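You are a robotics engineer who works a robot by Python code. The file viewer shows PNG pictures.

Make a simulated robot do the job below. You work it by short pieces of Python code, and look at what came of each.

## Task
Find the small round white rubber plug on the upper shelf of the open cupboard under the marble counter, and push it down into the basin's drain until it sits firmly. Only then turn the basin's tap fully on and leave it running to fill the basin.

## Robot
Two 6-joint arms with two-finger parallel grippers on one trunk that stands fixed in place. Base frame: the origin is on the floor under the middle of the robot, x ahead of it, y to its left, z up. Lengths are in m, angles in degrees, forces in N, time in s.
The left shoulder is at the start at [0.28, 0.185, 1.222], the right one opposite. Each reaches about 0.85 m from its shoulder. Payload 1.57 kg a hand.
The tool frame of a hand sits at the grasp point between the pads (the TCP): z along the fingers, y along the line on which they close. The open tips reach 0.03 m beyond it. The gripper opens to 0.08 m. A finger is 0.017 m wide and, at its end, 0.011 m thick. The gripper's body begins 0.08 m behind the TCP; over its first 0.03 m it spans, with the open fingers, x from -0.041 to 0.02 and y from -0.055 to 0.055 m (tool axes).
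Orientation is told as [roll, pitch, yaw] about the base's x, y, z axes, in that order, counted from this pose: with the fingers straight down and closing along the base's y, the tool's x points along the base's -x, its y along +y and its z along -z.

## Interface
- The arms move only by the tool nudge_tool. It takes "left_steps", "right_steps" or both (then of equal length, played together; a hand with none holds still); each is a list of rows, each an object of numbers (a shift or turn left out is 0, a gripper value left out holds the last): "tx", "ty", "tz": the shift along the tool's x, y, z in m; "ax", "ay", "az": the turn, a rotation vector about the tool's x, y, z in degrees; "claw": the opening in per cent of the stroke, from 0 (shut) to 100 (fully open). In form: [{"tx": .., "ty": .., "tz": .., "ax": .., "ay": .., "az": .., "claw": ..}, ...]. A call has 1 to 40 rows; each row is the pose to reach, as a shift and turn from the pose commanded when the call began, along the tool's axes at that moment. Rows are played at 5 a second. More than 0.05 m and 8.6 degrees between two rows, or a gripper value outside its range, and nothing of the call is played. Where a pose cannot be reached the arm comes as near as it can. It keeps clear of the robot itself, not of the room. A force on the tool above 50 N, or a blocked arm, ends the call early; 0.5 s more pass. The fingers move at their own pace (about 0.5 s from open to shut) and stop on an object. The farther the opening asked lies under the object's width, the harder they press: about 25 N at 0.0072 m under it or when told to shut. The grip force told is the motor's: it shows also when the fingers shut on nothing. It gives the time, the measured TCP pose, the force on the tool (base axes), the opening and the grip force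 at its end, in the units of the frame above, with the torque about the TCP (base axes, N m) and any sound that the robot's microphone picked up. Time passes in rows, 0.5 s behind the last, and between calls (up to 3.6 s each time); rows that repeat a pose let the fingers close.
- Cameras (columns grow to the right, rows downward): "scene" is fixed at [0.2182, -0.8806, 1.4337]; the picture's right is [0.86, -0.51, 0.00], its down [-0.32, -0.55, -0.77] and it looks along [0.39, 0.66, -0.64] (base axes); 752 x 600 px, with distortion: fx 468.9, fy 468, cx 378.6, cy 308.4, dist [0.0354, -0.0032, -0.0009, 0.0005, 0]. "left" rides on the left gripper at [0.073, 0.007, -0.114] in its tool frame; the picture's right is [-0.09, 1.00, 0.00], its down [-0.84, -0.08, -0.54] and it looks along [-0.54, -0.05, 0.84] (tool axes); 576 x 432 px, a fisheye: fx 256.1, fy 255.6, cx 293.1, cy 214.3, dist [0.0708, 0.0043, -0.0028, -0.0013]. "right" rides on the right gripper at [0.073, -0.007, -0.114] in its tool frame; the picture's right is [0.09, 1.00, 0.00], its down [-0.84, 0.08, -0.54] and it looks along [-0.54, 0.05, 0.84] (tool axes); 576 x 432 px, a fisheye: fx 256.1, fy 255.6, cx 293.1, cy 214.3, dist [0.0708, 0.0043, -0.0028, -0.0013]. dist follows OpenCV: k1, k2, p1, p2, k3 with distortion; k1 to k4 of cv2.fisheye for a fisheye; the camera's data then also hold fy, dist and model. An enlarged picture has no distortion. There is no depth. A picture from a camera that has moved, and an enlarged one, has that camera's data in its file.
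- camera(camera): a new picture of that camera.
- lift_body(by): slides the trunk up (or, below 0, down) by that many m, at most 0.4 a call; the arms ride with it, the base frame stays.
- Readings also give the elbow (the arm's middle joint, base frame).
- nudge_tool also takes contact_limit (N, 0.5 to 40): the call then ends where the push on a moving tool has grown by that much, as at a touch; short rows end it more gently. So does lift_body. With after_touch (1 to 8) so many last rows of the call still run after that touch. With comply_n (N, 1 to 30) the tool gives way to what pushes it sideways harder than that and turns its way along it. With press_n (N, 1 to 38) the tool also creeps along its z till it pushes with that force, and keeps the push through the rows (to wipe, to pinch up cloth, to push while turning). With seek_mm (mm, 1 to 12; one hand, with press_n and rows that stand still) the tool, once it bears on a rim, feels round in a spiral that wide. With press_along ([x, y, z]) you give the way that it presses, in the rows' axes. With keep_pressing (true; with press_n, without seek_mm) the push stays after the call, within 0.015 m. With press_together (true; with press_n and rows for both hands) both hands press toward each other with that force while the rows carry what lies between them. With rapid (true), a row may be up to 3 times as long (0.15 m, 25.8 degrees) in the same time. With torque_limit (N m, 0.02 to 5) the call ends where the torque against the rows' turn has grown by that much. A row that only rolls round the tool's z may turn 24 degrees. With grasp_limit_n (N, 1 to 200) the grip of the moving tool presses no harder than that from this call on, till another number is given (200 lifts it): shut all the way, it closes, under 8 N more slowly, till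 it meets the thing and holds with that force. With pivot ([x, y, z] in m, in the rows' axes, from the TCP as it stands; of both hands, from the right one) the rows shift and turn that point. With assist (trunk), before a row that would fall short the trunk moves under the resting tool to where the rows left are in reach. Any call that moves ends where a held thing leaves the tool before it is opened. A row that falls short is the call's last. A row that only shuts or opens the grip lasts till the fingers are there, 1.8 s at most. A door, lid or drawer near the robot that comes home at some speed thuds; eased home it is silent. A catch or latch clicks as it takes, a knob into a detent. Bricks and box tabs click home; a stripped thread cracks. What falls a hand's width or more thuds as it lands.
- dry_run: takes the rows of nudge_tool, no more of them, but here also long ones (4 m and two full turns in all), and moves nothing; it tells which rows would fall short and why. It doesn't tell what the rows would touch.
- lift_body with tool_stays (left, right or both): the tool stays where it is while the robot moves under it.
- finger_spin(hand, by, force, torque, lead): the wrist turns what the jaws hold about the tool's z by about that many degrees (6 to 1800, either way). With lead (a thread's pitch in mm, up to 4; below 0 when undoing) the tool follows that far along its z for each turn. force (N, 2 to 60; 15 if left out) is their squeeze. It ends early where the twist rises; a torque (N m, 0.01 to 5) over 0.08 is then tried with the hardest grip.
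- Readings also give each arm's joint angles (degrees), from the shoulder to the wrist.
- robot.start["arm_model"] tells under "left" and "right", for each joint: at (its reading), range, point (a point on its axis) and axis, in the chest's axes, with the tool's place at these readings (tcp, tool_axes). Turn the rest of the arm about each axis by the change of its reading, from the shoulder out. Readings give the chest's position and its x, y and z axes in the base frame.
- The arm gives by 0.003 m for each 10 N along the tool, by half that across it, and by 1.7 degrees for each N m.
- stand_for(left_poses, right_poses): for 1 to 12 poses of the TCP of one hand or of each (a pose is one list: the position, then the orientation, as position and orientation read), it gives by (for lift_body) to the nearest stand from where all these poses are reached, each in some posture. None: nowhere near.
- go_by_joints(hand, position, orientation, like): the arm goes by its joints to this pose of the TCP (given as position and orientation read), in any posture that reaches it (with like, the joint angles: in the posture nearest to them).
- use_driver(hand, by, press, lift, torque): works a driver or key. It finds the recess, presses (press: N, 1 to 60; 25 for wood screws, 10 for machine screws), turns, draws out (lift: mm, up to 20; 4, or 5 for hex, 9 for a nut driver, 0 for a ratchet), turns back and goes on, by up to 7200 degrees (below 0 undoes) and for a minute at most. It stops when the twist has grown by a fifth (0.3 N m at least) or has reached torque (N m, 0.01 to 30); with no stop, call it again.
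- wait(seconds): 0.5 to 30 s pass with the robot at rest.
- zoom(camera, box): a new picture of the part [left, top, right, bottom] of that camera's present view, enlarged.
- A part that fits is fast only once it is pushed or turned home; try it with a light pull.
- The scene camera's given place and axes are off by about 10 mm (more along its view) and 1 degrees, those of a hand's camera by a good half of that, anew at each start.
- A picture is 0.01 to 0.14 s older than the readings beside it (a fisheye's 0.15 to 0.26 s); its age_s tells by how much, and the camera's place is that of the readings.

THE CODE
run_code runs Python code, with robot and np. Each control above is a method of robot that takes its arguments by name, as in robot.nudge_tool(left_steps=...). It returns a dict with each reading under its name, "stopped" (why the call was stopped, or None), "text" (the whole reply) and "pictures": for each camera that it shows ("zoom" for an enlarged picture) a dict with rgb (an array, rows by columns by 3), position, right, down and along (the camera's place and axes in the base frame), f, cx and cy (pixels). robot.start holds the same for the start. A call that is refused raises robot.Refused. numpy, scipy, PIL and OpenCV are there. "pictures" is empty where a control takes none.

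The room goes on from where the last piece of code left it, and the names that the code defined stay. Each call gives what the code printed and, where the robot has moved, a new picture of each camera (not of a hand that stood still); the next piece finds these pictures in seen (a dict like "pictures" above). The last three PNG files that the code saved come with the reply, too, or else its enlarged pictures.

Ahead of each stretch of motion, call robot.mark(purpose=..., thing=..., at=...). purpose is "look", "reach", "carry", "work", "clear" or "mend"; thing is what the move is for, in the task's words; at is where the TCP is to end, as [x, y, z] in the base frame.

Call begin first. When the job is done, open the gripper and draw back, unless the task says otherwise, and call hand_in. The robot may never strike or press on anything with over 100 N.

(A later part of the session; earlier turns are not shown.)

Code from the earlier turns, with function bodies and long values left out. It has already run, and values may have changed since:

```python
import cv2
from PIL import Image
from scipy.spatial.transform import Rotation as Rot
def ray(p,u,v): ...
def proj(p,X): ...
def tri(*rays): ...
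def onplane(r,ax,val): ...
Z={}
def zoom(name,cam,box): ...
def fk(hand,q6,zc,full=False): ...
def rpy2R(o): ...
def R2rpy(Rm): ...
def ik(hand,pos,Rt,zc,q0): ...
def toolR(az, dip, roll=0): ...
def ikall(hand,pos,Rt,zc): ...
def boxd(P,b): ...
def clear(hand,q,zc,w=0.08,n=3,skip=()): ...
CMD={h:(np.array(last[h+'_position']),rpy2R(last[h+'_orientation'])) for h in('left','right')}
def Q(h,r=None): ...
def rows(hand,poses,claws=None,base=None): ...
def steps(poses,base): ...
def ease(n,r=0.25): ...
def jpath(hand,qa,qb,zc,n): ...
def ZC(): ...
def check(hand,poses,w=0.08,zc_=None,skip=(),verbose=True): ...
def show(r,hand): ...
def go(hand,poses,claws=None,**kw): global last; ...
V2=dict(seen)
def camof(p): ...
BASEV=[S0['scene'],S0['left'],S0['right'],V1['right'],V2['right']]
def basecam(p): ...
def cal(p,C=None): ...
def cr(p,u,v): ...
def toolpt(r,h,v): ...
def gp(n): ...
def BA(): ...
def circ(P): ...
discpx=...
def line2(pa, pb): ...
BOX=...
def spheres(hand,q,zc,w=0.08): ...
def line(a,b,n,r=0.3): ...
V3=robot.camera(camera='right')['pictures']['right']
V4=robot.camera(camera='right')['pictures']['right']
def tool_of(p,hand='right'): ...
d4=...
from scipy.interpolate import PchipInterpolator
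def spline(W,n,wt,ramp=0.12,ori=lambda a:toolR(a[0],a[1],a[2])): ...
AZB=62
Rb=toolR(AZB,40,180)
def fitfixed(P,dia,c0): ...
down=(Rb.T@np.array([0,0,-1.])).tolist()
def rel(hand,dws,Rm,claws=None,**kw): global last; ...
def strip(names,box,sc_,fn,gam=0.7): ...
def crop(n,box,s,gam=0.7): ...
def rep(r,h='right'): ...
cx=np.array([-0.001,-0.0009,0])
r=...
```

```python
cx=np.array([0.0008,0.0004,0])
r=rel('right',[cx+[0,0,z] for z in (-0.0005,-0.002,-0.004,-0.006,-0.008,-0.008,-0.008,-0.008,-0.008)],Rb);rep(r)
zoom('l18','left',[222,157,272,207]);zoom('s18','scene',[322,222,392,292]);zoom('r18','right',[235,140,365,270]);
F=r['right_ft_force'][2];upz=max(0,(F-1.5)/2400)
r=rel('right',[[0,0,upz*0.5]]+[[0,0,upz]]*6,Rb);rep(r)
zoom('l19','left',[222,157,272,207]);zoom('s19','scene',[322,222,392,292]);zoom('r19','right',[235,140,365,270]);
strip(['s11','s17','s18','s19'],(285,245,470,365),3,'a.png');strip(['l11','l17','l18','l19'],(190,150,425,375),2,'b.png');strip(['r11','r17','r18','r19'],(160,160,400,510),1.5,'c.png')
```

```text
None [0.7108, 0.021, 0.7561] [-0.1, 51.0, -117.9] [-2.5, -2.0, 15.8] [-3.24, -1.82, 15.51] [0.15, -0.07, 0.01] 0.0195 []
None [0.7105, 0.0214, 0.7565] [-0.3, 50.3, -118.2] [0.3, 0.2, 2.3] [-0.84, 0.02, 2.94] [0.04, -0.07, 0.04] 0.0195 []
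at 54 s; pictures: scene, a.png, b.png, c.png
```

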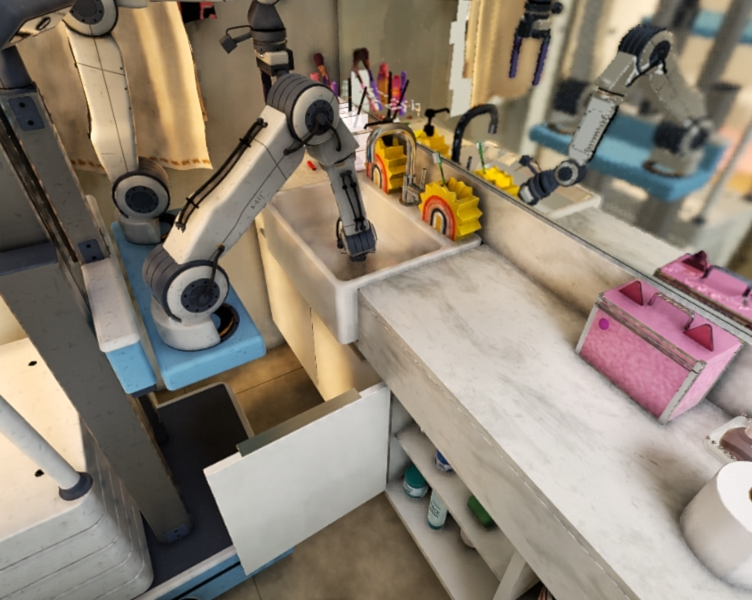

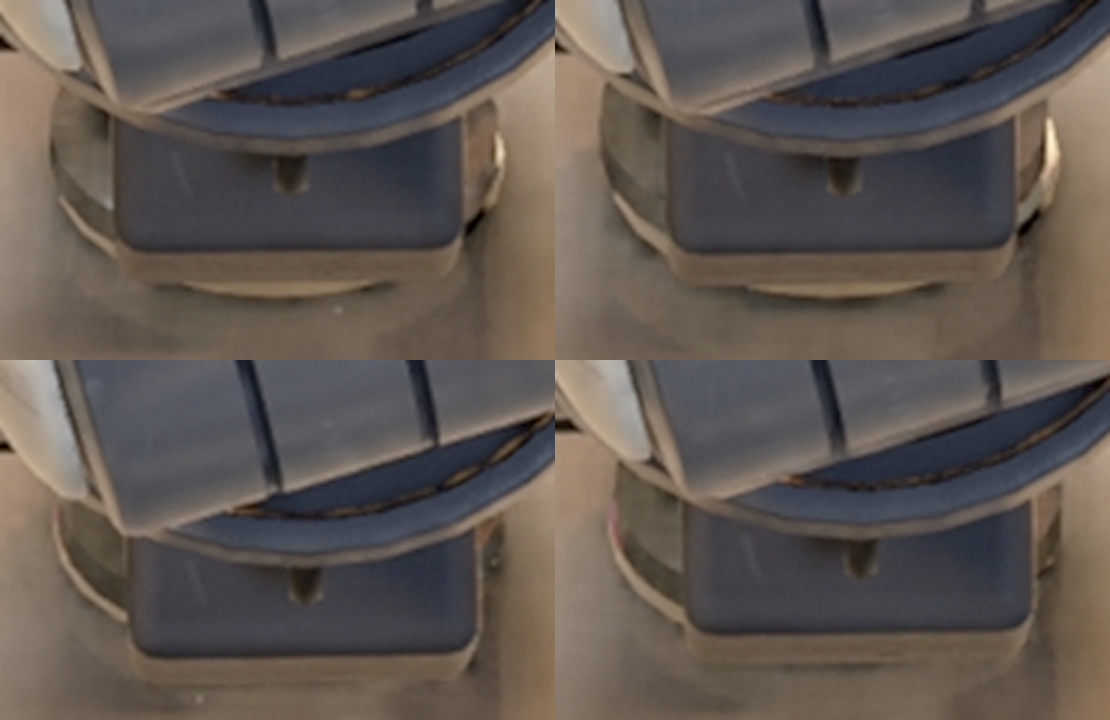

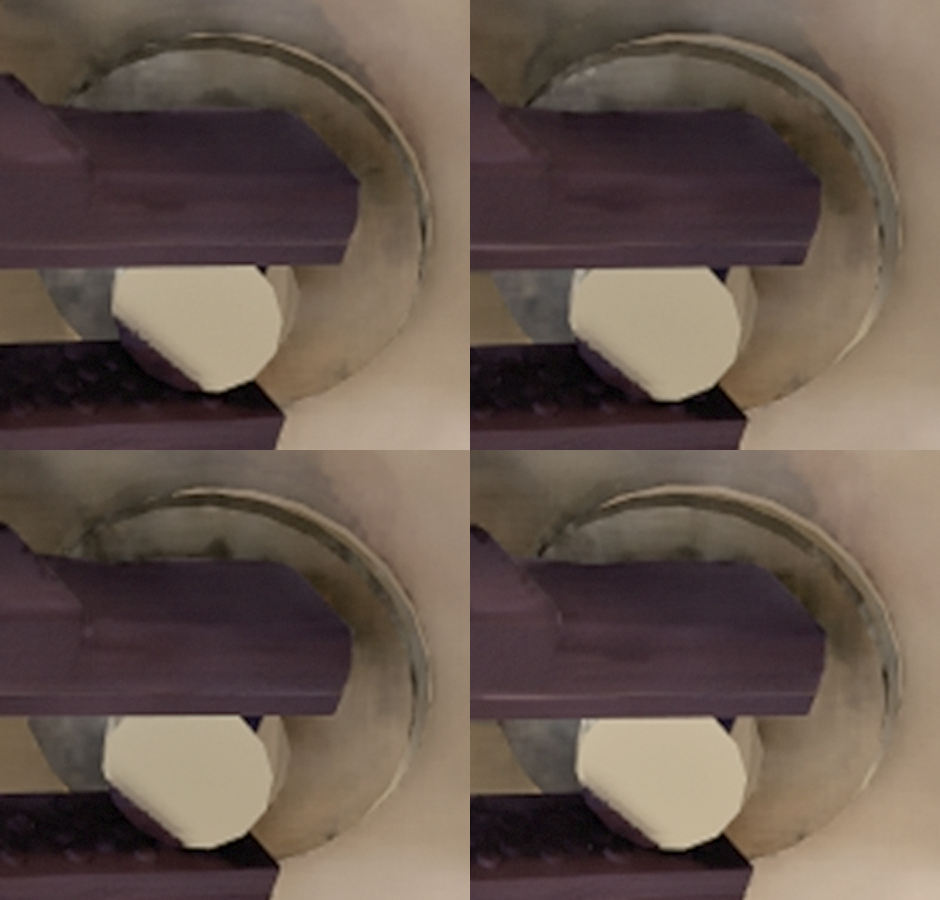

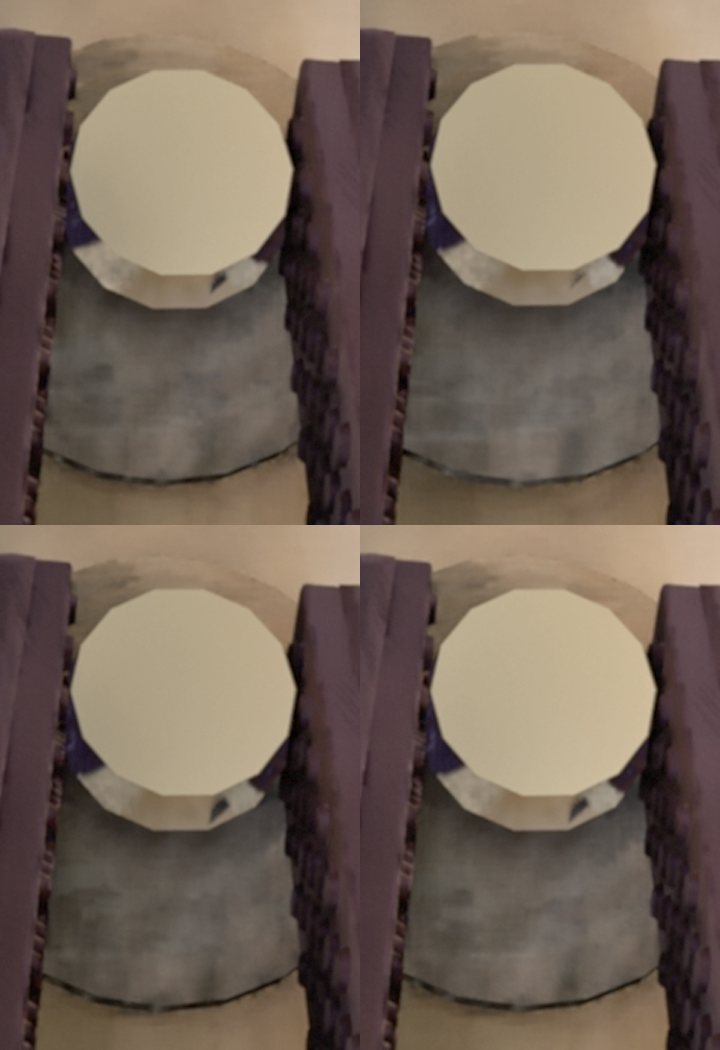

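```python
for dz in (0.0012,0.0005,0.0005,0.0005):
    r=rel('right',[[0,0,dz]]*5,Rb);rep(r)
    if r['right_mean force'][2]<-0.9: break
zoom('l20','left',[222,157,272,207]);zoom('s20','scene',[322,222,392,292]);zoom('r20','right',[235,140,365,270]);
strip(['s19','s20'],(285,245,470,365),3,'a.png');strip(['l19','l20'],(190,150,425,375),2,'b.png')
```

```text
None [0.7105, 0.0215, 0.7566] [-0.3, 50.2, -118.2] [-0.3, 0.0, 0.4] [-0.01, -0.13, 0.83] [0.06, -0.04, 0.01] 0.0195 []
None [0.7085, 0.0212, 0.7562] [-0.3, 50.2, -118.2] [1.3, 0.3, 0.1] [0.01, 0.06, 0.66] [0.0, 0.02, 0.01] 0.0195 []
None [0.7086, 0.0212, 0.7562] [-0.3, 50.2, -118.2] [-0.4, -0.1, 0.4] [-0.56, 0.25, 0.66] [-0.02, 0.0, 0.01] 0.0195 []
None [0.7104, 0.0218, 0.7584] [-0.3, 50.2, -118.2] [1.3, -0.6, -1.2] [0.29, -0.1, -0.12] [0.0, 0.0, -0.01] 0.0195 []
at 59 s; pictures: scene, a.png, b.png
```

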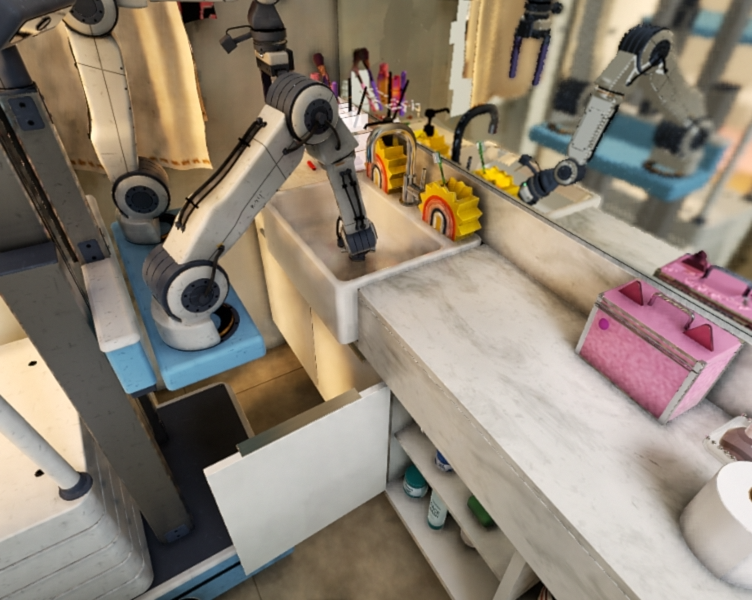

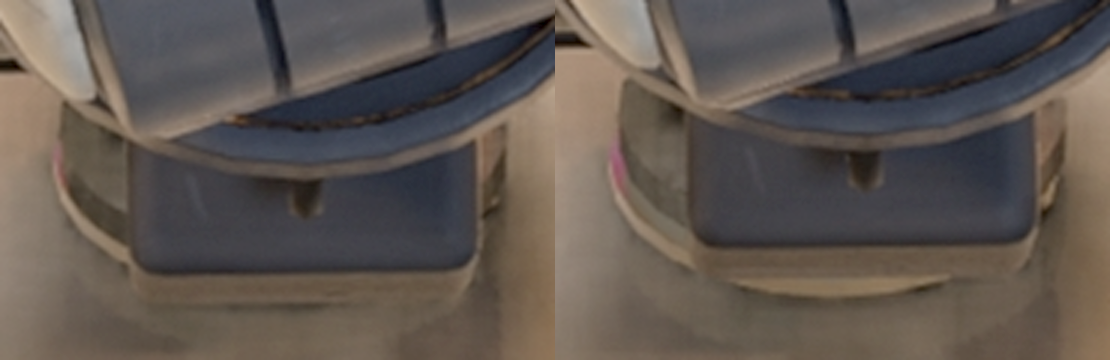

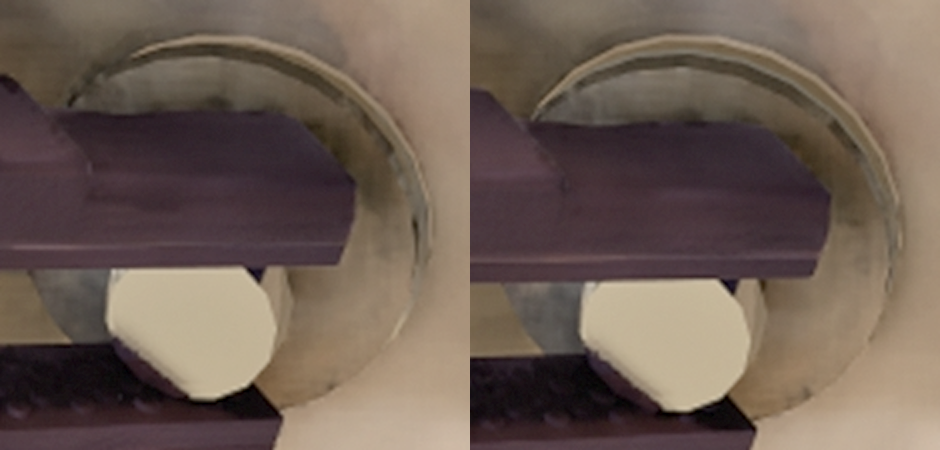

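```python
def rect(p,target,fov_m=0.16,n=700):
    # pinhole re-render of a picture toward a world point
    p=cal(p);o=p['position'];a=target-o;dist=np.linalg.norm(a);a/=dist;rt=np.cross(a,[0,0,1.]);rt/=np.linalg.norm(rt);dn=np.cross(a,rt)
    return dict(position=o,right=rt,down=dn,along=a,f=n*dist/fov_m,cx=n/2,cy=n/2)
def projN(p,X):
    d=X-p['position'];c=np.stack([d@p['right'],d@p['down'],d@p['along']],-1);f=p['f'];fy=p.get('fy',f)
    if p.get('model')=='fisheye':
        r_=np.hypot(c[...,0],c[...,1]);th=np.arctan2(r_,c[...,2]);k=p['dist'];t=th*(1+k[0]*th**2+k[1]*th**4+k[2]*th**6+k[3]*th**8)
        return p['cx']+f*t*c[...,0]/r_,p['cy']+fy*t*c[...,1]/r_
    return p['cx']+f*c[...,0]/c[...,2],p['cy']+fy*c[...,1]/c[...,2]
def ortho(p,z,cen,half=0.075,n=560):
    g=np.linspace(half,-half,n);X=np.stack(np.broadcast_arrays(cen[0]+g[:,None],cen[1]+g[None,:],z),-1)
    u,v=projN(cal(p),X);im=cv2.remap(p['rgb'],u.astype(np.float32),v.astype(np.float32),cv2.INTER_CUBIC)
    return (255*(im/255.)**0.7).astype(np.uint8)
zt=0.4175
cA=circ([onplane(cr('r2c',*q),2,zt) for q in discpx])[0];cB=circ([onplane(cr('r4',*q),2,zt) for q in d4])[0]
d3=[(121,290),(124,268),(142,255),(175,251),(210,255),(250,263),(135,322),(180,365),(235,400),(285,420),(330,426),(365,419),(385,398),(380,368),(355,333)]
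cC=circ([onplane(cr('r3',*q),2,zt) for q in d3]);print(cA,cB,cC);cC=cC[0]
ims=[ortho(Z['r2b'],zt,cA),ortho(Z['r4f'],zt,cB),ortho(Z['r3'],zt,cC),ortho(V4,zt,cB)]
Image.fromarray(np.vstack([np.hstack(ims[:2]),np.hstack(ims[2:])])).save('a.png')
for nm,im in zip('ABCD',ims):
    col=slice(215,245) 
    pr=im[:,col].astype(float).mean((1,2));print(nm,pr[470:530:2].round(0))
for p in (V2['right'],V3,V4): o=cal(p)['position'];print('dx/dz',(0.63-o[0])/(o[2]-zt))
```

```text
[ 0.6892 -0.6503] [ 0.6897 -0.6516] (array([ 0.6902, -0.6521]), np.float64(0.046), 0.0004)
A [160. 160. 159. 160. 159. 159. 160. 159. 159. 159. 160. 160. 160. 160.
 160. 161. 161. 161. 163. 167. 166. 159. 150. 146. 145. 145. 145. 146.
 146. 146.]
B [133. 132. 133. 133. 133. 134. 134. 135. 135. 135. 135. 135. 135. 137.
 144. 136. 142. 144. 146. 147. 149. 150. 148.  77.  77.  78.  80.  82.
  83.  84.]
C [155. 154. 153. 152. 151. 151. 150. 150. 149. 149. 148. 148. 148. 148.
 148. 149. 150. 151. 152. 154. 155. 155. 160. 162. 155. 140. 132. 132.
 132. 132.]
D [161. 161. 161. 161. 161. 160. 159. 158. 157. 156. 154. 153. 153. 154.
 157. 159. 160. 160. 160. 159. 156. 147. 129. 109.  97.  94.  95.  96.
  96.  96.]
dx/dz 1.0116644206476888
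dx/dz 1.2818285898507136
dx/dz 0.2959955022519686
at 59 s; pictures: a.png
```

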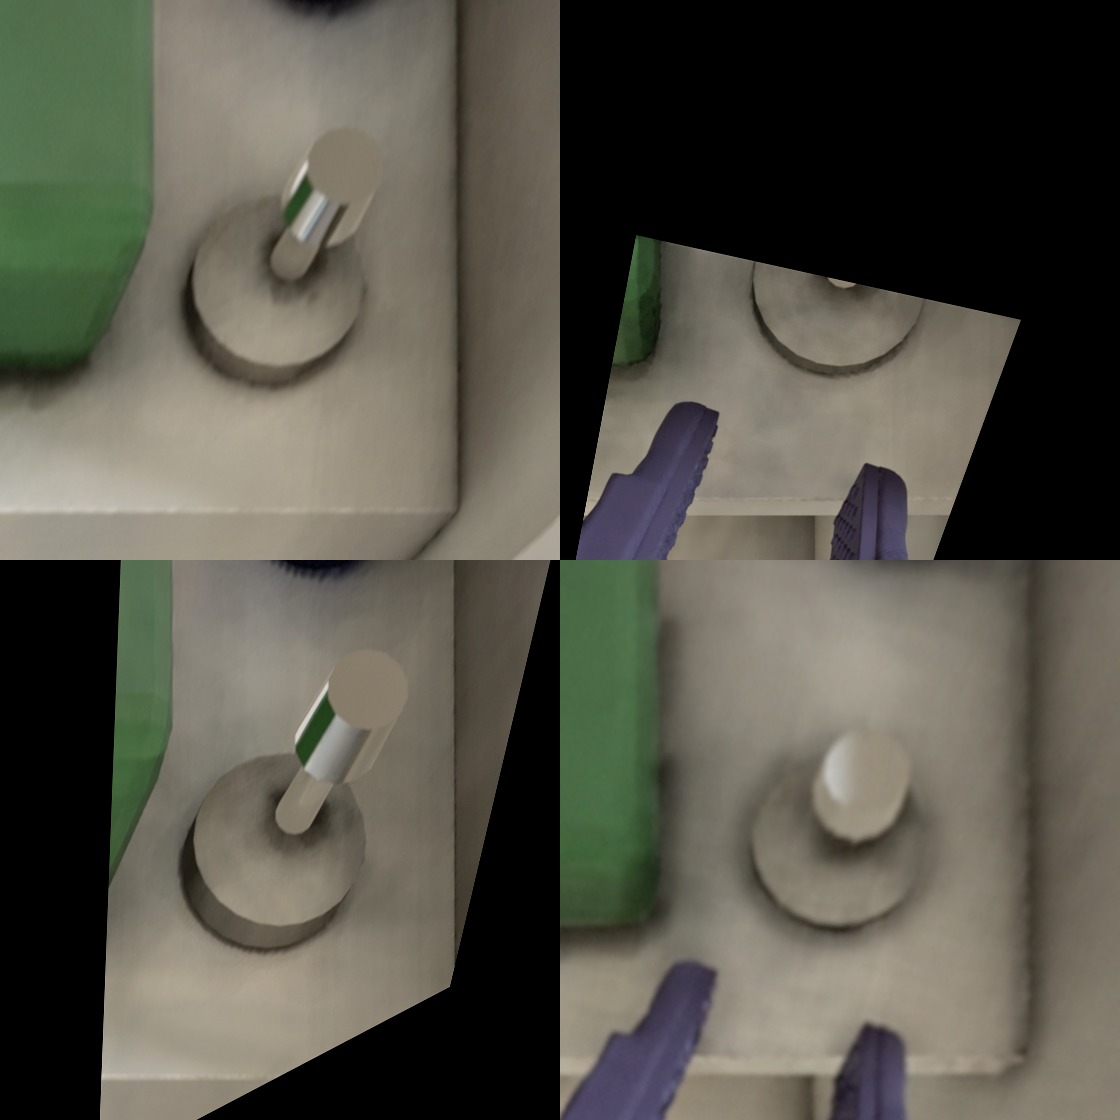

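```python
robot.mark(purpose='work',thing='small round white rubber plug',at=[0.7095,0.022,0.756])
cx=np.array([-0.0006,0.0008,0])
r=rel('right',[cx*f+[0,0,z] for f,z in [(0.1,0.005),(0.4,0.016),(0.8,0.026),(1,0.028),(1,0.022),(1,0.012),(1,0.005),(1,0.001),(1,-0.001),(1,-0.003),(1,-0.006),(1,-0.009),(1,-0.0105),(1,-0.0105),(1,-0.0105),(1,-0.0105)]],Rb);rep(r)
zoom('l21','left',[222,157,272,207]);zoom('s21','scene',[322,222,392,292]);zoom('r21','right',[235,140,365,270]);
strip(['s10','s21'],(285,245,470,365),3,'a.png');strip(['l10','l21'],(190,150,425,375),2,'b.png');strip(['r10','r21'],(160,160,400,510),1.5,'c.png')
```

```text
None [0.7098, 0.0234, 0.7552] [0.1, 51.3, -117.9] [-3.0, -2.7, 21.4] [-3.33, -1.86, 21.14] [0.17, -0.02, 0.0] 0.0195 []
at 62 s; pictures: scene, a.png, b.png, c.png
```

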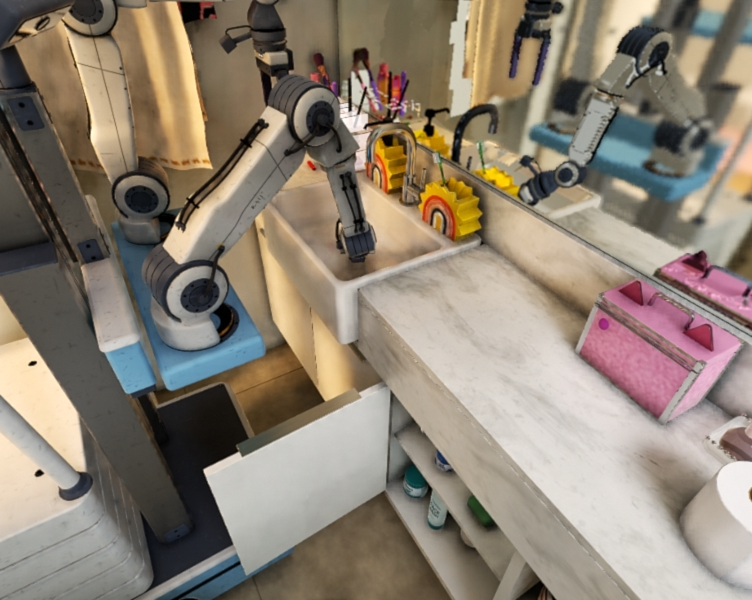

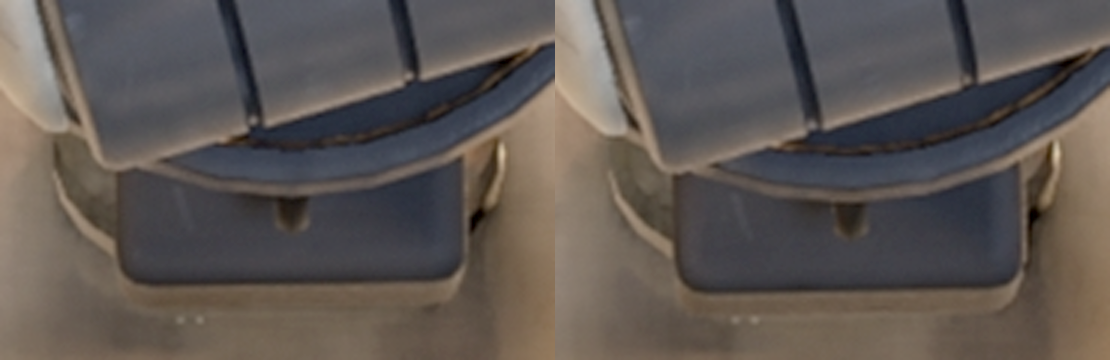

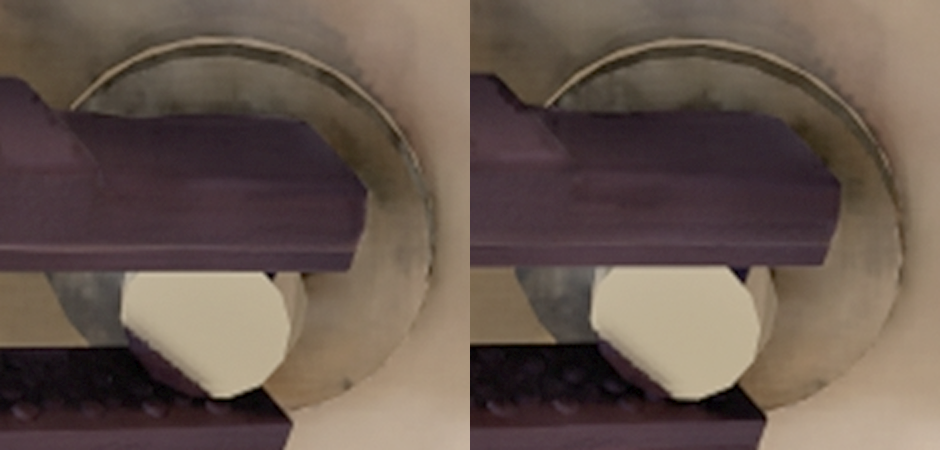

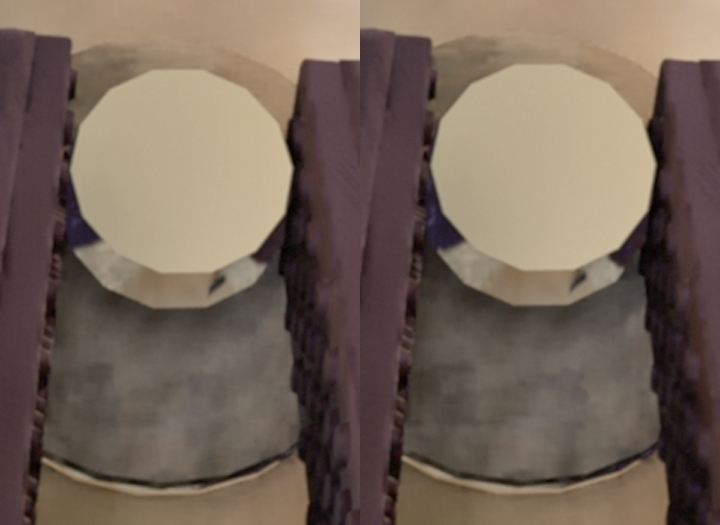

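```python
hb=np.array([np.cos(np.radians(AZB)),np.sin(np.radians(AZB)),0]);U=np.array([0,0,1.])
robot.mark(purpose='work',thing='small round white rubber plug',at=[0.7075,0.0185,0.777])
dws=[0.004*U,0.0075*U,0.008*U,0.0085*U,0.0105*U,0.014*U,0.023*U-0.001*hb,0.033*U-0.003*hb,0.038*U-0.004*hb,0.038*U-0.004*hb,0.038*U-0.004*hb,0.038*U-0.004*hb]
r=rel('right',dws,Rb,[None,None,40,40,40,40,40,40,40,40,0,0]);rep(r)
V22=robot.camera(camera='right')['pictures']['right'];BASEV.append(V22);print(tool_of(V22)[0])
zoom('l22','left',[222,157,272,207]);zoom('s22','scene',[322,222,392,292]);zoom('r22','right',[235,140,365,270]);
```

```text
None [0.7045, 0.0189, 0.7843] [-0.1, 49.9, -118.1] [1.1, -0.2, 0.7] [-0.39, 0.04, 0.0] [-0.01, 0.02, -0.01] 0.0003 []
[0.7068 0.0169 0.7844]
at 65 s; pictures: scene, right, 162_zoom.png, 163_zoom.png, 164_zoom.png
```

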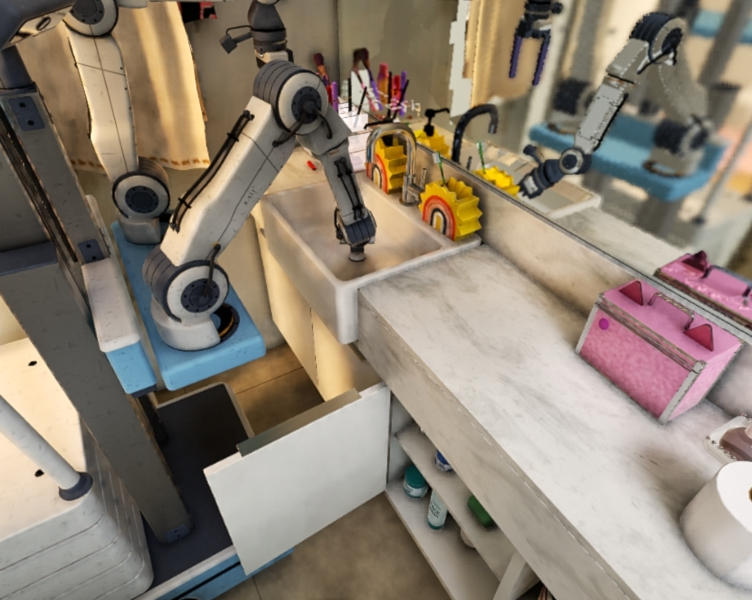

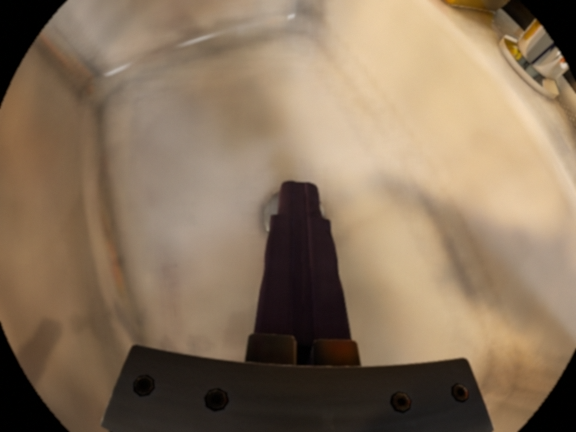

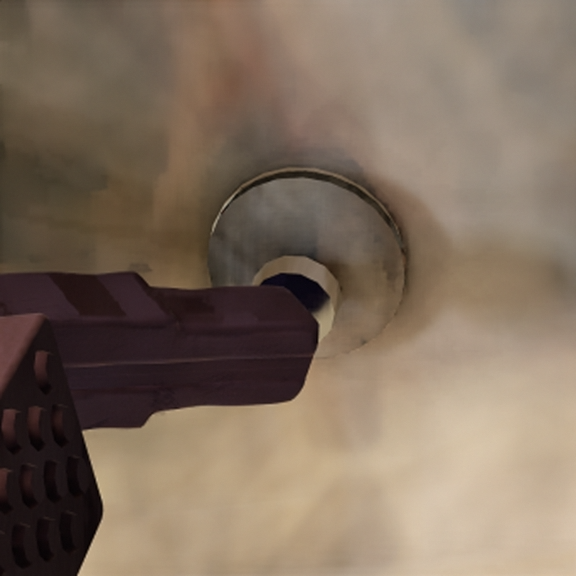

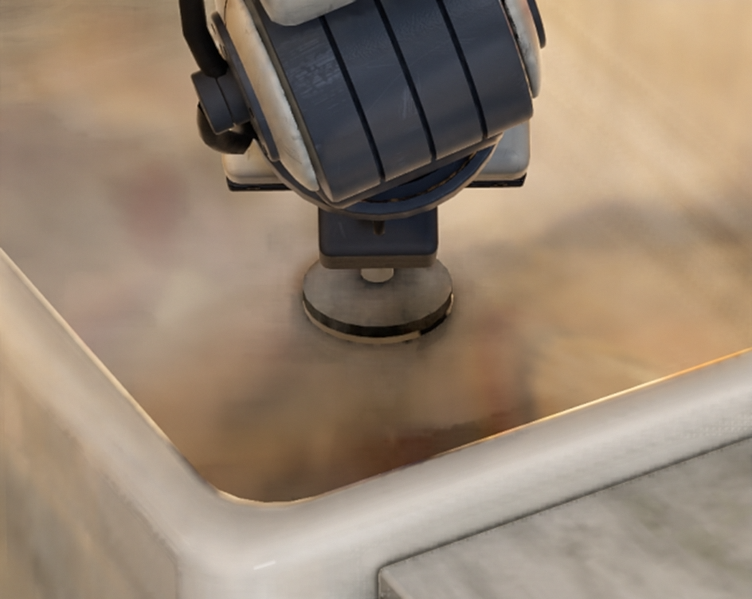

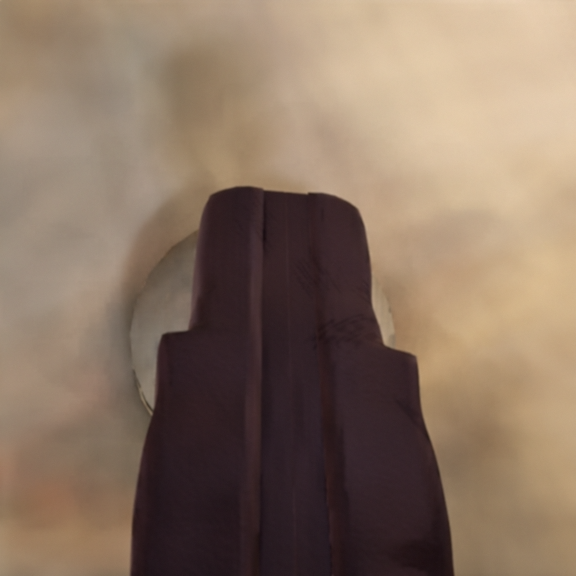

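```python
r=rel('right',[-0.003*U+0.0005*hb,-0.006*U+0.001*hb],Rb);rep(r)
r=robot.nudge_tool(right_steps=[{'tz':0.0}]*14,press_n=32,press_along=down,keep_pressing=True);last=r;rep(r)
zoom('l23','left',[222,157,272,207]);zoom('s23','scene',[322,222,392,292]);
strip(['s22','s23'],(285,245,470,365),3,'a.png');strip(['l22','l23'],(190,150,425,375),2,'b.png')
```

```text
None [0.7061, 0.0197, 0.7796] [-0.1, 49.9, -118.0] [-0.9, -0.3, 0.4] None [0.01, 0.0, 0.01] 0.0003 []
None [0.7104, 0.0185, 0.7736] [0.7, 52.3, -117.4] [-0.6, 1.3, 31.1] [-0.68, 0.19, 25.25] [0.51, -0.26, 0.03] 0.0003 ['right_still pressing with: 32']
at 69 s; pictures: scene, right, a.png, b.png
```

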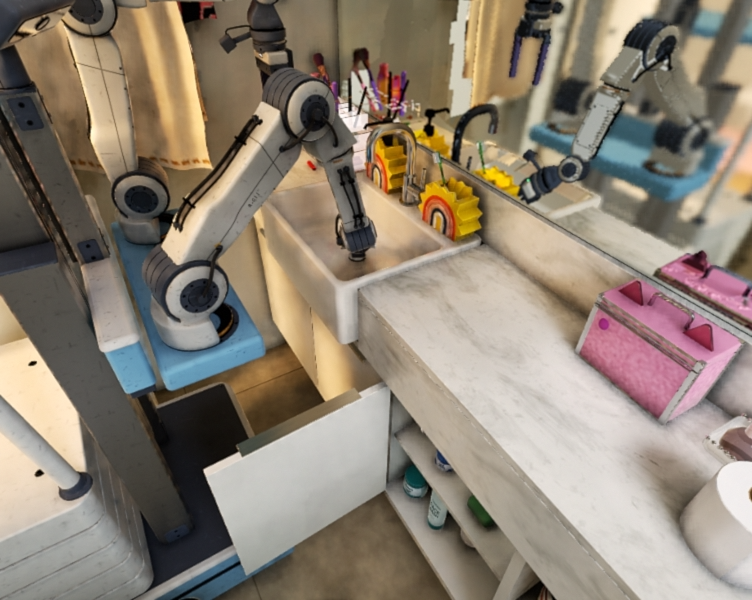

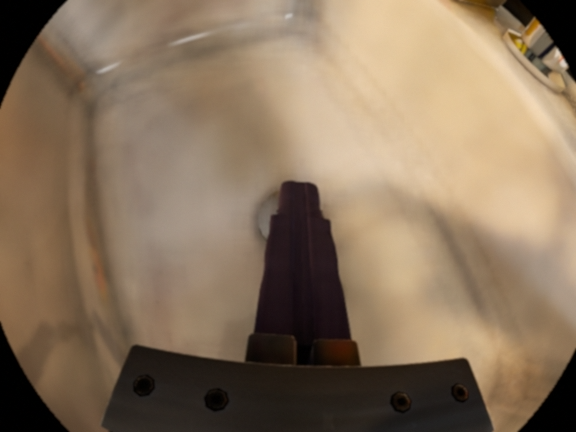

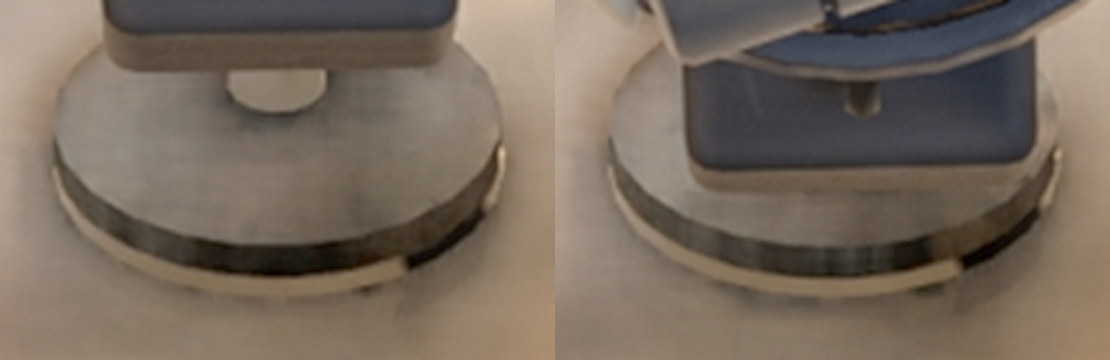

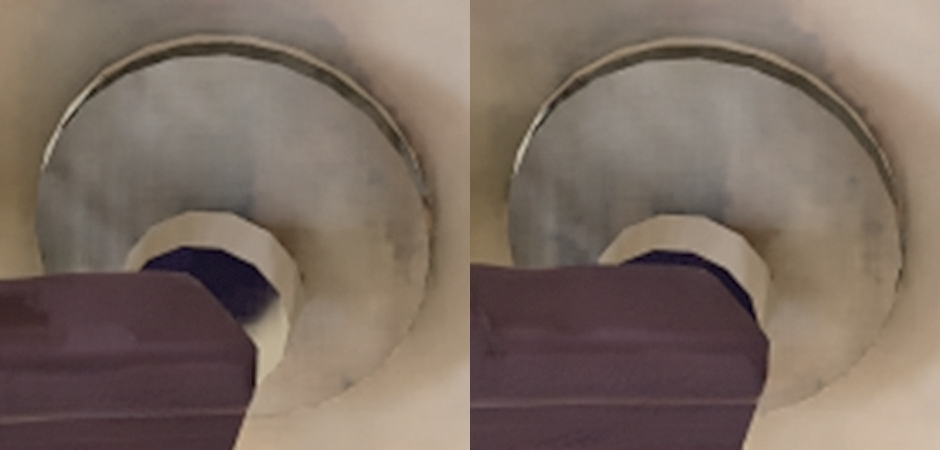

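```python
X=0.8728
for n,q in dict(rodtop=(455,308),rodbase=(440,418),hubend=(441,452),seam=(405,425),collar=(378,340)).items(): print(n,onplane(cr('tap2',*q),0,X))
print('spout top',onplane(cr('tap2',290,75),1,0.038),'tip',onplane(cr('tap2',163,268),1,0.038))
print('brush head',tri(cr('tap2',520,245),cr('ltap',72,440)),'brush base',tri(cr('tap2',563,388),cr('ltap',52,337)))
print('holder front base',[onplane(cr('tap',*q),2,0.84) for q in [(384,397),(492,471),(556,447)]],onplane(cr('ltap',152,121),2,0.84),onplane(cr('ltap',186,170),2,0.84))
print('holder tips',[onplane(cr('tap2',*q),0,0.825) for q in [(421,512),(433,441),(463,392),(508,380),(565,405)]])
print('holder tips L',[onplane(cr('ltap',*q),0,0.825) for q in [(163,147),(138,190),(92,258),(52,300)]])
print('backsplash',line2(('tap2',[(420,168),(520,215),(640,278)]),('ltap',[(350,410),(450,405),(560,398)])))
print('rtap seam',onplane(cr('rtap',430,470),2,0.875),onplane(cr('rtap',497,533),2,0.875))
zoom('tap3','scene',[400,160,445,205]);zoom('ltap2','left',[170,250,300,380]);zoom('mir','scene',[440,90,530,200]);
```

```text
rodtop [ 0.8728 -0.0165  0.95  ]
rodbase [ 0.8728 -0.0123  0.8966]
hubend [ 0.8728 -0.0151  0.8813]
seam [0.8728 0.0136 0.8819]
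collar [0.8728 0.0392 0.9129]
spout top [0.8184 0.038  1.042 ] tip [0.7579 0.038  0.9712]
brush head (array([ 0.8751, -0.0538,  0.9913]), [0.0002, 0.0002]) brush base (array([ 0.8818, -0.0842,  0.9399]), [0.0007, 0.0007])
holder front base [array([ 0.8492, -0.0566,  0.84  ]), array([ 0.8563, -0.1753,  0.84  ]), array([ 0.915 , -0.1728,  0.84  ])] [ 0.8518 -0.0595  0.84  ] [ 0.8896 -0.0513  0.84  ]
holder tips [array([ 0.825 , -0.0675,  0.8884]), array([ 0.825 , -0.0718,  0.9235]), array([ 0.825 , -0.0893,  0.9529]), array([ 0.825 , -0.1175,  0.97  ]), array([ 0.825 , -0.1539,  0.9749])]
holder tips L [array([ 0.825 , -0.0335,  0.8849]), array([ 0.825 , -0.0377,  0.9096]), array([ 0.825 , -0.0463,  0.9441]), array([ 0.825 , -0.0559,  0.9629])]
backsplash (np.float64(1.1128), np.float64(0.8495), array([-33.0989, -32.7938, -32.6153]), array([-29.5452, -29.543 , -29.6118]))
rtap seam [0.845  0.0043 0.875 ] [ 0.8438 -0.0162  0.875 ]
at 69 s; pictures: 171_zoom.png, 172_zoom.png, 173_zoom.png
```

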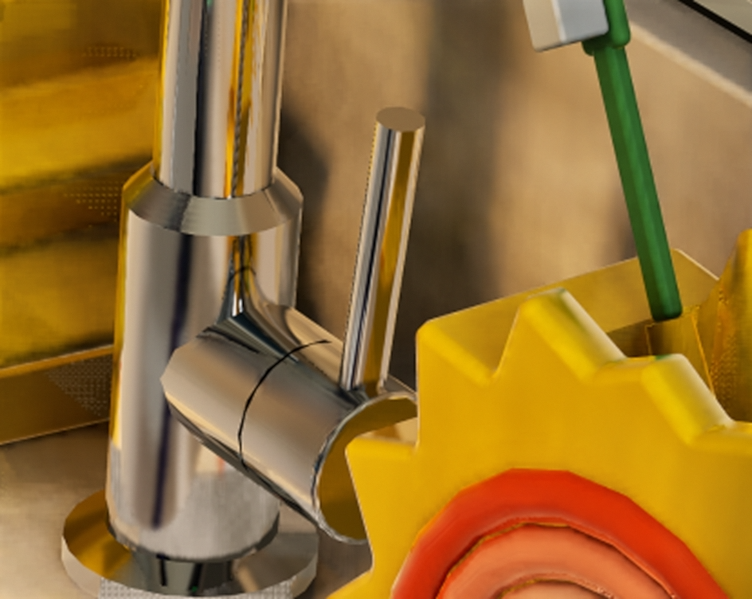

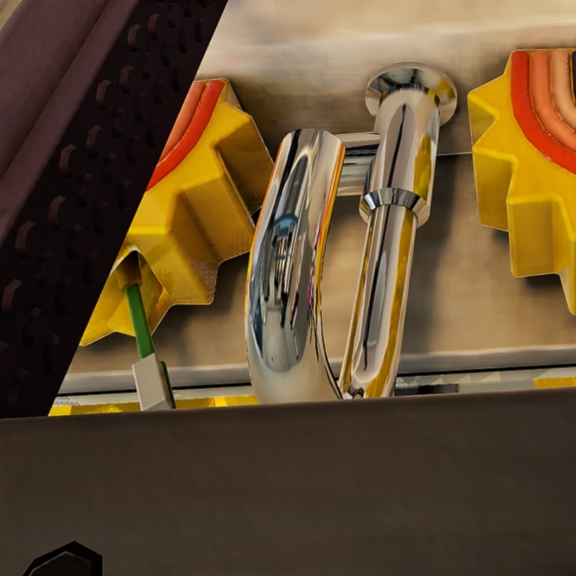

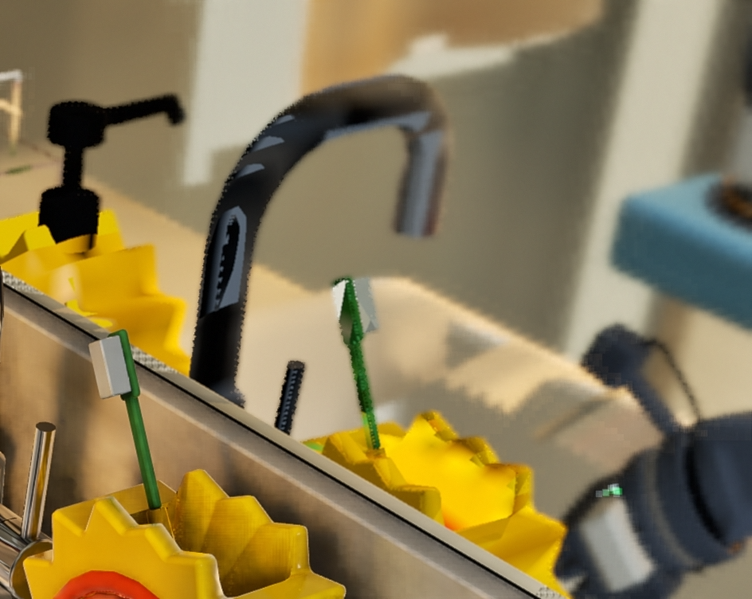

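```python
for k in('spout','holder','lefthand'):BOX.pop(k,None)
BOX.update(spoutTip=([0.745,0.026,0.968],[0.775,0.05,1.025]),spoutTop=([0.76,0.026,1.005],[0.885,0.05,1.055]),column=([0.86,0.027,0.91],[0.886,0.051,1.02]),tapbody=([0.855,0.021,0.84],[0.891,0.057,0.916]),
  brush=([0.866,-0.066,0.972],[0.888,-0.044,1.01]),holder=([0.848,-0.19,0.84],[0.917,-0.052,0.945]),holder2=([0.848,-0.06,0.84],[0.917,-0.04,0.905]),soapdisp=([0.845,0.065,0.84],[0.917,0.2,1.0]))
HUB=np.array([0.8728,-0.0157,0.8815]);Gp=np.array([0.8728,-0.0157,0.940])
def leverpose(phi,Rg0,off=0.018,rigid=38):
    A=Rot.from_rotvec([0,-np.radians(phi),0]).as_matrix()
    beta=np.logaddexp(0,(phi-rigid)/5)*5-np.logaddexp(0,-rigid/5)*5
    Rm=A@Rg0@Rot.from_euler('y',beta,degrees=True).as_matrix()
    return HUB+A@(Gp-HUB)-off*Rm[:,2],Rm
def azdip(Rm): z=Rm[:,2];return round(np.degrees(np.arctan2(z[1],z[0]))),round(np.degrees(np.arcsin(-z[2])))
tl=tool_of(robot.camera(camera='left')['pictures']['left'],'left');CMD['left']=(tl[0],rpy2R([0,0,0]));print(tl[0],R2rpy(tl[1]))
RgL=Rot.from_euler('x',3,degrees=True).as_matrix()@toolR(16,50,0)
pgL=leverpose(0,RgL)[0];preL=pgL-0.05*RgL[:,2]
q=Q('left')
for p,Rm in line(CMD['left'],(preL,RgL),12):
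    q,e=ik('left',p,Rm,ZC(),q);print(p.round(3),q.round(0),round(e,4),clear('left',q,ZC(),0.028,n=2))
for phi in range(0,101,10):
    p,Rm=leverpose(phi,RgL);q,e=ik('left',p,Rm,ZC(),q);print(phi,azdip(Rm),p.round(3),q.round(0),round(e,4),clear('left',q,ZC(),0.028 if phi==0 else 0.01,n=3))
```

```text
[0.5818 0.1334 1.0815] [ 0.1107 -0.001  -0.0385]
[0.586 0.131 1.08 ] [-10.  -3.  96.  -0.  87.  10.] 0.0 [('finger-spoutTip', 0.162), ('body-spoutTop', 0.174)]
[0.598 0.123 1.076] [-12.  -2.  96.  -1.  84.  13.] 0.0 [('finger-spoutTip', 0.146), ('finger-spoutTop', 0.159)]
[0.619 0.109 1.068] [-14.  -1.  96.  -3.  79.  17.] 0.0 [('finger-spoutTip', 0.12), ('finger-spoutTop', 0.133)]
[0.647 0.09  1.058] [-18.   2.  95.  -6.  74.  23.] 0.0 [('finger-spoutTip', 0.084), ('finger-spoutTop', 0.099)]
[0.677 0.071 1.047] [-21.   6.  94. -10.  68.  29.] 0.0 [('finger-spoutTip', 0.05), ('finger-spoutTop', 0.065)]
[0.706 0.051 1.036] [-24.  10.  92. -14.  63.  36.] 0.0 [('finger-spoutTip', 0.017), ('finger-spoutTop', 0.032)]
[0.736 0.032 1.026] [-26.  14.  90. -20.  59.  43.] 0.0 [('finger-spoutTip', -0.001), ('finger-spoutTop', 0.005)]
[0.766 0.012 1.015] [-29.  19.  87. -26.  55.  51.] 0.0 [('finger-spoutTip', -0.011), ('finger-spoutTop', -0.007)]
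[ 0.794 -0.006  1.005] [-31.  24.  83. -32.  53.  58.] 0.0 [('finger-spoutTop', 0.004), ('finger-spoutTip', 0.008)]
[ 0.814 -0.02   0.997] [-32.  28.  80. -37.  52.  64.] 0.0 [('finger-spoutTop', 0.017), ('body-spoutTop', 0.021)]
[ 0.827 -0.028  0.993] [-32.  30.  77. -40.  52.  67.] 0.0 [('finger-brush', 0.008), ('finger-holder', 0.019)]
[ 0.831 -0.03   0.991] [-33.  31.  77. -41.  52.  68.] 0.0 [('finger-brush', 0.004), ('finger-holder', 0.017)]
0 (19, 49) [ 0.862 -0.02   0.954] [-30.  37.  74. -42.  48.  68.] 0.0 [('finger-brush', 0.003), ('finger-holder', 0.004), ('body-spoutTop', 0.013)]
10 (16, 40) [ 0.849 -0.02   0.951] [-32.  33.  88. -63.  40.  92.] 0.0 [('body-spoutTop', 0.012), ('finger-holder', 0.013), ('finger-brush', 0.017)]
20 (14, 30) [ 0.838 -0.02   0.945] [-34.  31.  98. -88.  41. 120.] 0.0 [('body-spoutTop', 0.012), ('body-spoutTip', 0.013), ('finger-holder', 0.016)]
30 (13, 21) [ 0.827 -0.02   0.939] [ -36.   32.  106. -106.   48.  142.] 0.0 [('body-spoutTip', 0.012), ('body-spoutTop', 0.013), ('finger-holder2', 0.019)]
40 (12, 15) [ 0.818 -0.019  0.931] [ -37.   34.  111. -116.   55.  156.] 0.0 [('body-spoutTip', 0.011), ('finger-holder2', 0.016), ('finger-holder', 0.022)]
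50 (10, 13) [ 0.811 -0.019  0.923] [ -38.   35.  114. -121.   58.  164.] 0.0 [('finger-holder2', 0.013), ('body-spoutTip', 0.015), ('finger-holder', 0.022)]
60 (8, 12) [ 0.805 -0.018  0.915] [ -37.   35.  117. -126.   59.  170.] 0.0 [('finger-holder2', 0.015), ('body-spoutTip', 0.02), ('finger-holder', 0.024)]
70 (5, 12) [ 0.8   -0.017  0.905] [ -36.   35.  120. -131.   60.  172.] 0.0171 [('finger-holder2', 0.019), ('body-spoutTip', 0.025), ('finger-holder', 0.027)]
80 (3, 12) [ 0.798 -0.016  0.895] [ -35.   36.  122. -137.   61.  172.] 0.0436 [('finger-holder2', 0.021), ('finger-holder', 0.029), ('body-spoutTip', 0.03)]
90 (0, 12) [ 0.797 -0.016  0.885] [ -34.   37.  123. -143.   63.  172.] 0.0658 [('finger-holder2', 0.022), ('finger-basinB', 0.027), ('finger-holder', 0.029)]
100 (-3, 11) [ 0.798 -0.015  0.875] [ -32.   39.  125. -148.   65.  172.] 0.0826 [('finger-basinB', 0.017), ('finger-holder2', 0.022), ('finger-holder', 0.028)]
at 69 s; pictures: none, as the robot has not moved
```

```python
print('holder tips',[onplane(cr('tap3',*q),0,0.851) for q in [(345,450),(417,335),(430,320),(530,297),(560,288)]])
BOX['holder']=([0.848,-0.19,0.84],[0.917,-0.07,0.945]);BOX['holder3']=([0.848,-0.08,0.84],[0.917,-0.046,0.925]);BOX['holder2']=([0.848,-0.06,0.84],[0.917,-0.032,0.90])
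def leverpose(phi,Rg0,off=0.018,rigid=33):
    A=Rot.from_rotvec([0,-np.radians(phi),0]).as_matrix()
    beta=np.logaddexp(0,(phi-rigid)/5)*5-np.logaddexp(0,-rigid/5)*5
    Rm=A@Rg0@Rot.from_euler('y',-beta,degrees=True).as_matrix()
    return HUB+A@(Gp-HUB)-off*Rm[:,2],Rm
RgL=Rot.from_euler('x',3,degrees=True).as_matrix()@toolR(15,45,180)
pgL=leverpose(0,RgL)[0];preL=pgL-0.045*RgL[:,2]
qa=Q('left');qb,e=ik('left',preL,RgL,ZC(),[-33,31,80,-45,50,-105]);print(qb,e)
N=30
fpos=PchipInterpolator([0,0.55,0.82,1],np.array([CMD['left'][0],[0.675,-0.025,1.06],preL-0.06*RgL[:,2]+[-0.015,0,-0.005],preL]))
posL=[CMD['left']]*3+[(fpos(s),fk('left',qa+(qb-qa)*s,ZC())[1]) for s in ease(N-3,0.18)]
posL[-1]=(preL,RgL)
clL=list(np.interp(range(N),[4,20],[100,32]))
check('left',posL,w=np.array(clL)*0.0008)
q=qb
for phi in range(0,101,10):
    p,Rm=leverpose(phi,RgL);q,e=ik('left',p,Rm,ZC(),q);print(phi,azdip(Rm),p.round(3),q.round(0),round(e,4),clear('left',q,ZC(),0.026 if phi==0 else 0.01,n=3))
CMD['right']=(np.array([0.7065,0.019,0.7605]),Rb);c=CMD['right'][0]
park=np.array([0.66,-0.26,0.935])
posR=spline([[*c,62,40,180],[*(c+[0,0,0.035]),62,40,180],[0.70,-0.03,0.875,62,36,180],[0.68,-0.15,0.93,62,27,180],[*park,62,20,180]],18,[1.8,1,1,1],0.2);posR+=[posR[-1]]*(N-18)
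clR=[None]*5+list(np.interp(range(5,N),[5,16],[20,100]))
qr=None;check('right',posR,w=0.08,skip=('finger-basinFloor',))
ql_,qr=Q('left'),Q('right');md=9
for a,b in zip(posL,posR):
    ql_=ik('left',*a,ZC(),ql_)[0];qr=ik('right',*b,ZC(),qr)[0]
    A,B=spheres('left',ql_,ZC()),spheres('right',qr,ZC())
    d=np.linalg.norm(np.array([s[1] for s in A])[:,None]-np.array([s[1] for s in B])[None],axis=-1)-np.array([s[2] for s in A])[:,None]-np.array([s[2] for s in B])[None];md=min(md,d.min())
print('arm-arm',md)
print(robot.dry_run(left_steps=rows('left',posL,clL),right_steps=rows('right',posR,clR))['text'])
```

```text
holder tips [array([ 0.851 , -0.0367,  0.8999]), array([ 0.851 , -0.0548,  0.9298]), array([ 0.851 , -0.0581,  0.934 ]), array([ 0.851 , -0.085 ,  0.9496]), array([ 0.851 , -0.0928,  0.9545])]
[ -33.6797   29.7199   83.2505  -50.2583   46.9209 -103.4205] 2.438168730587593e-06
end q [ -34.   30.   83.  -50.   47. -103.] max dq 6.9 steps [0.02  8.121] [('finger-brush', (0.006, 28)), ('finger-holder', (0.025, 28)), ('body-spoutTop', (0.027, 29)), ('finger-column', (0.028, 29)), ('finger-spoutTop', (0.031, 29))]
0 (18, 44) [ 0.861 -0.02   0.953] [ -31.   35.   80.  -52.   43. -103.] 0.0 [('finger-brush', 0.006), ('finger-holder3', 0.009), ('finger-column', 0.016)]
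10 (15, 35) [ 0.848 -0.02   0.949] [-33.  32.  92. -76.  40. -76.] 0.0 [('finger-holder3', 0.015), ('body-spoutTop', 0.017), ('finger-brush', 0.019)]
20 (14, 25) [ 0.837 -0.02   0.944] [-35.  32. 101. -98.  44. -50.] 0.0 [('finger-holder3', 0.014), ('body-spoutTip', 0.017), ('body-spoutTop', 0.02)]
30 (13, 17) [ 0.827 -0.02   0.938] [ -37.   33.  108. -112.   52.  -33.] 0.0 [('finger-holder3', 0.014), ('body-spoutTip', 0.016), ('finger-tapbody', 0.021)]
40 (12, 13) [ 0.818 -0.019  0.931] [ -38.   35.  111. -118.   57.  -23.] 0.0 [('finger-holder3', 0.016), ('finger-holder2', 0.017), ('body-spoutTip', 0.018)]
50 (10, 13) [ 0.811 -0.019  0.923] [ -37.   35.  114. -122.   58.  -17.] 0.0 [('finger-holder2', 0.013), ('finger-holder3', 0.017), ('finger-tapbody', 0.025)]
60 (8, 12) [ 0.805 -0.018  0.915] [ -37.   35.  117. -127.   59.  -11.] 0.0 [('finger-holder2', 0.013), ('finger-holder3', 0.019), ('finger-tapbody', 0.029)]
70 (5, 12) [ 0.8   -0.017  0.905] [ -36.   35.  120. -132.   60.   -6.] 0.0 [('finger-holder2', 0.018), ('finger-holder3', 0.023), ('finger-tapbody', 0.032)]
80 (3, 12) [ 0.798 -0.016  0.895] [ -35.   36.  122. -137.   61.   -1.] 0.0 [('finger-holder2', 0.018), ('finger-holder3', 0.025), ('finger-tapbody', 0.034)]
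90 (0, 12) [ 0.797 -0.016  0.885] [ -34.   37.  123. -142.   63.    3.] 0.0 [('finger-holder2', 0.02), ('finger-basinB', 0.024), ('finger-holder3', 0.026)]
100 (-3, 11) [ 0.798 -0.015  0.875] [ -32.   39.  124. -147.   64.    6.] 0.0 [('finger-basinB', 0.014), ('finger-holder2', 0.019), ('finger-holder3', 0.025)]
end q [ 43.  28. 116.  66.  82.  35.] max dq 5.6 steps [0.031 2.026] [('wrist-basinF', (0.024, 0)), ('body-basinF', (0.029, 0)), ('wrist-basinR', (0.031, 0)), ('ring-basinR', (0.035, 0)), ('ring-basinF', (0.039, 0))]
arm-arm 0.12775822872582893
every row is in reach
at 69 s; pictures: scene
```

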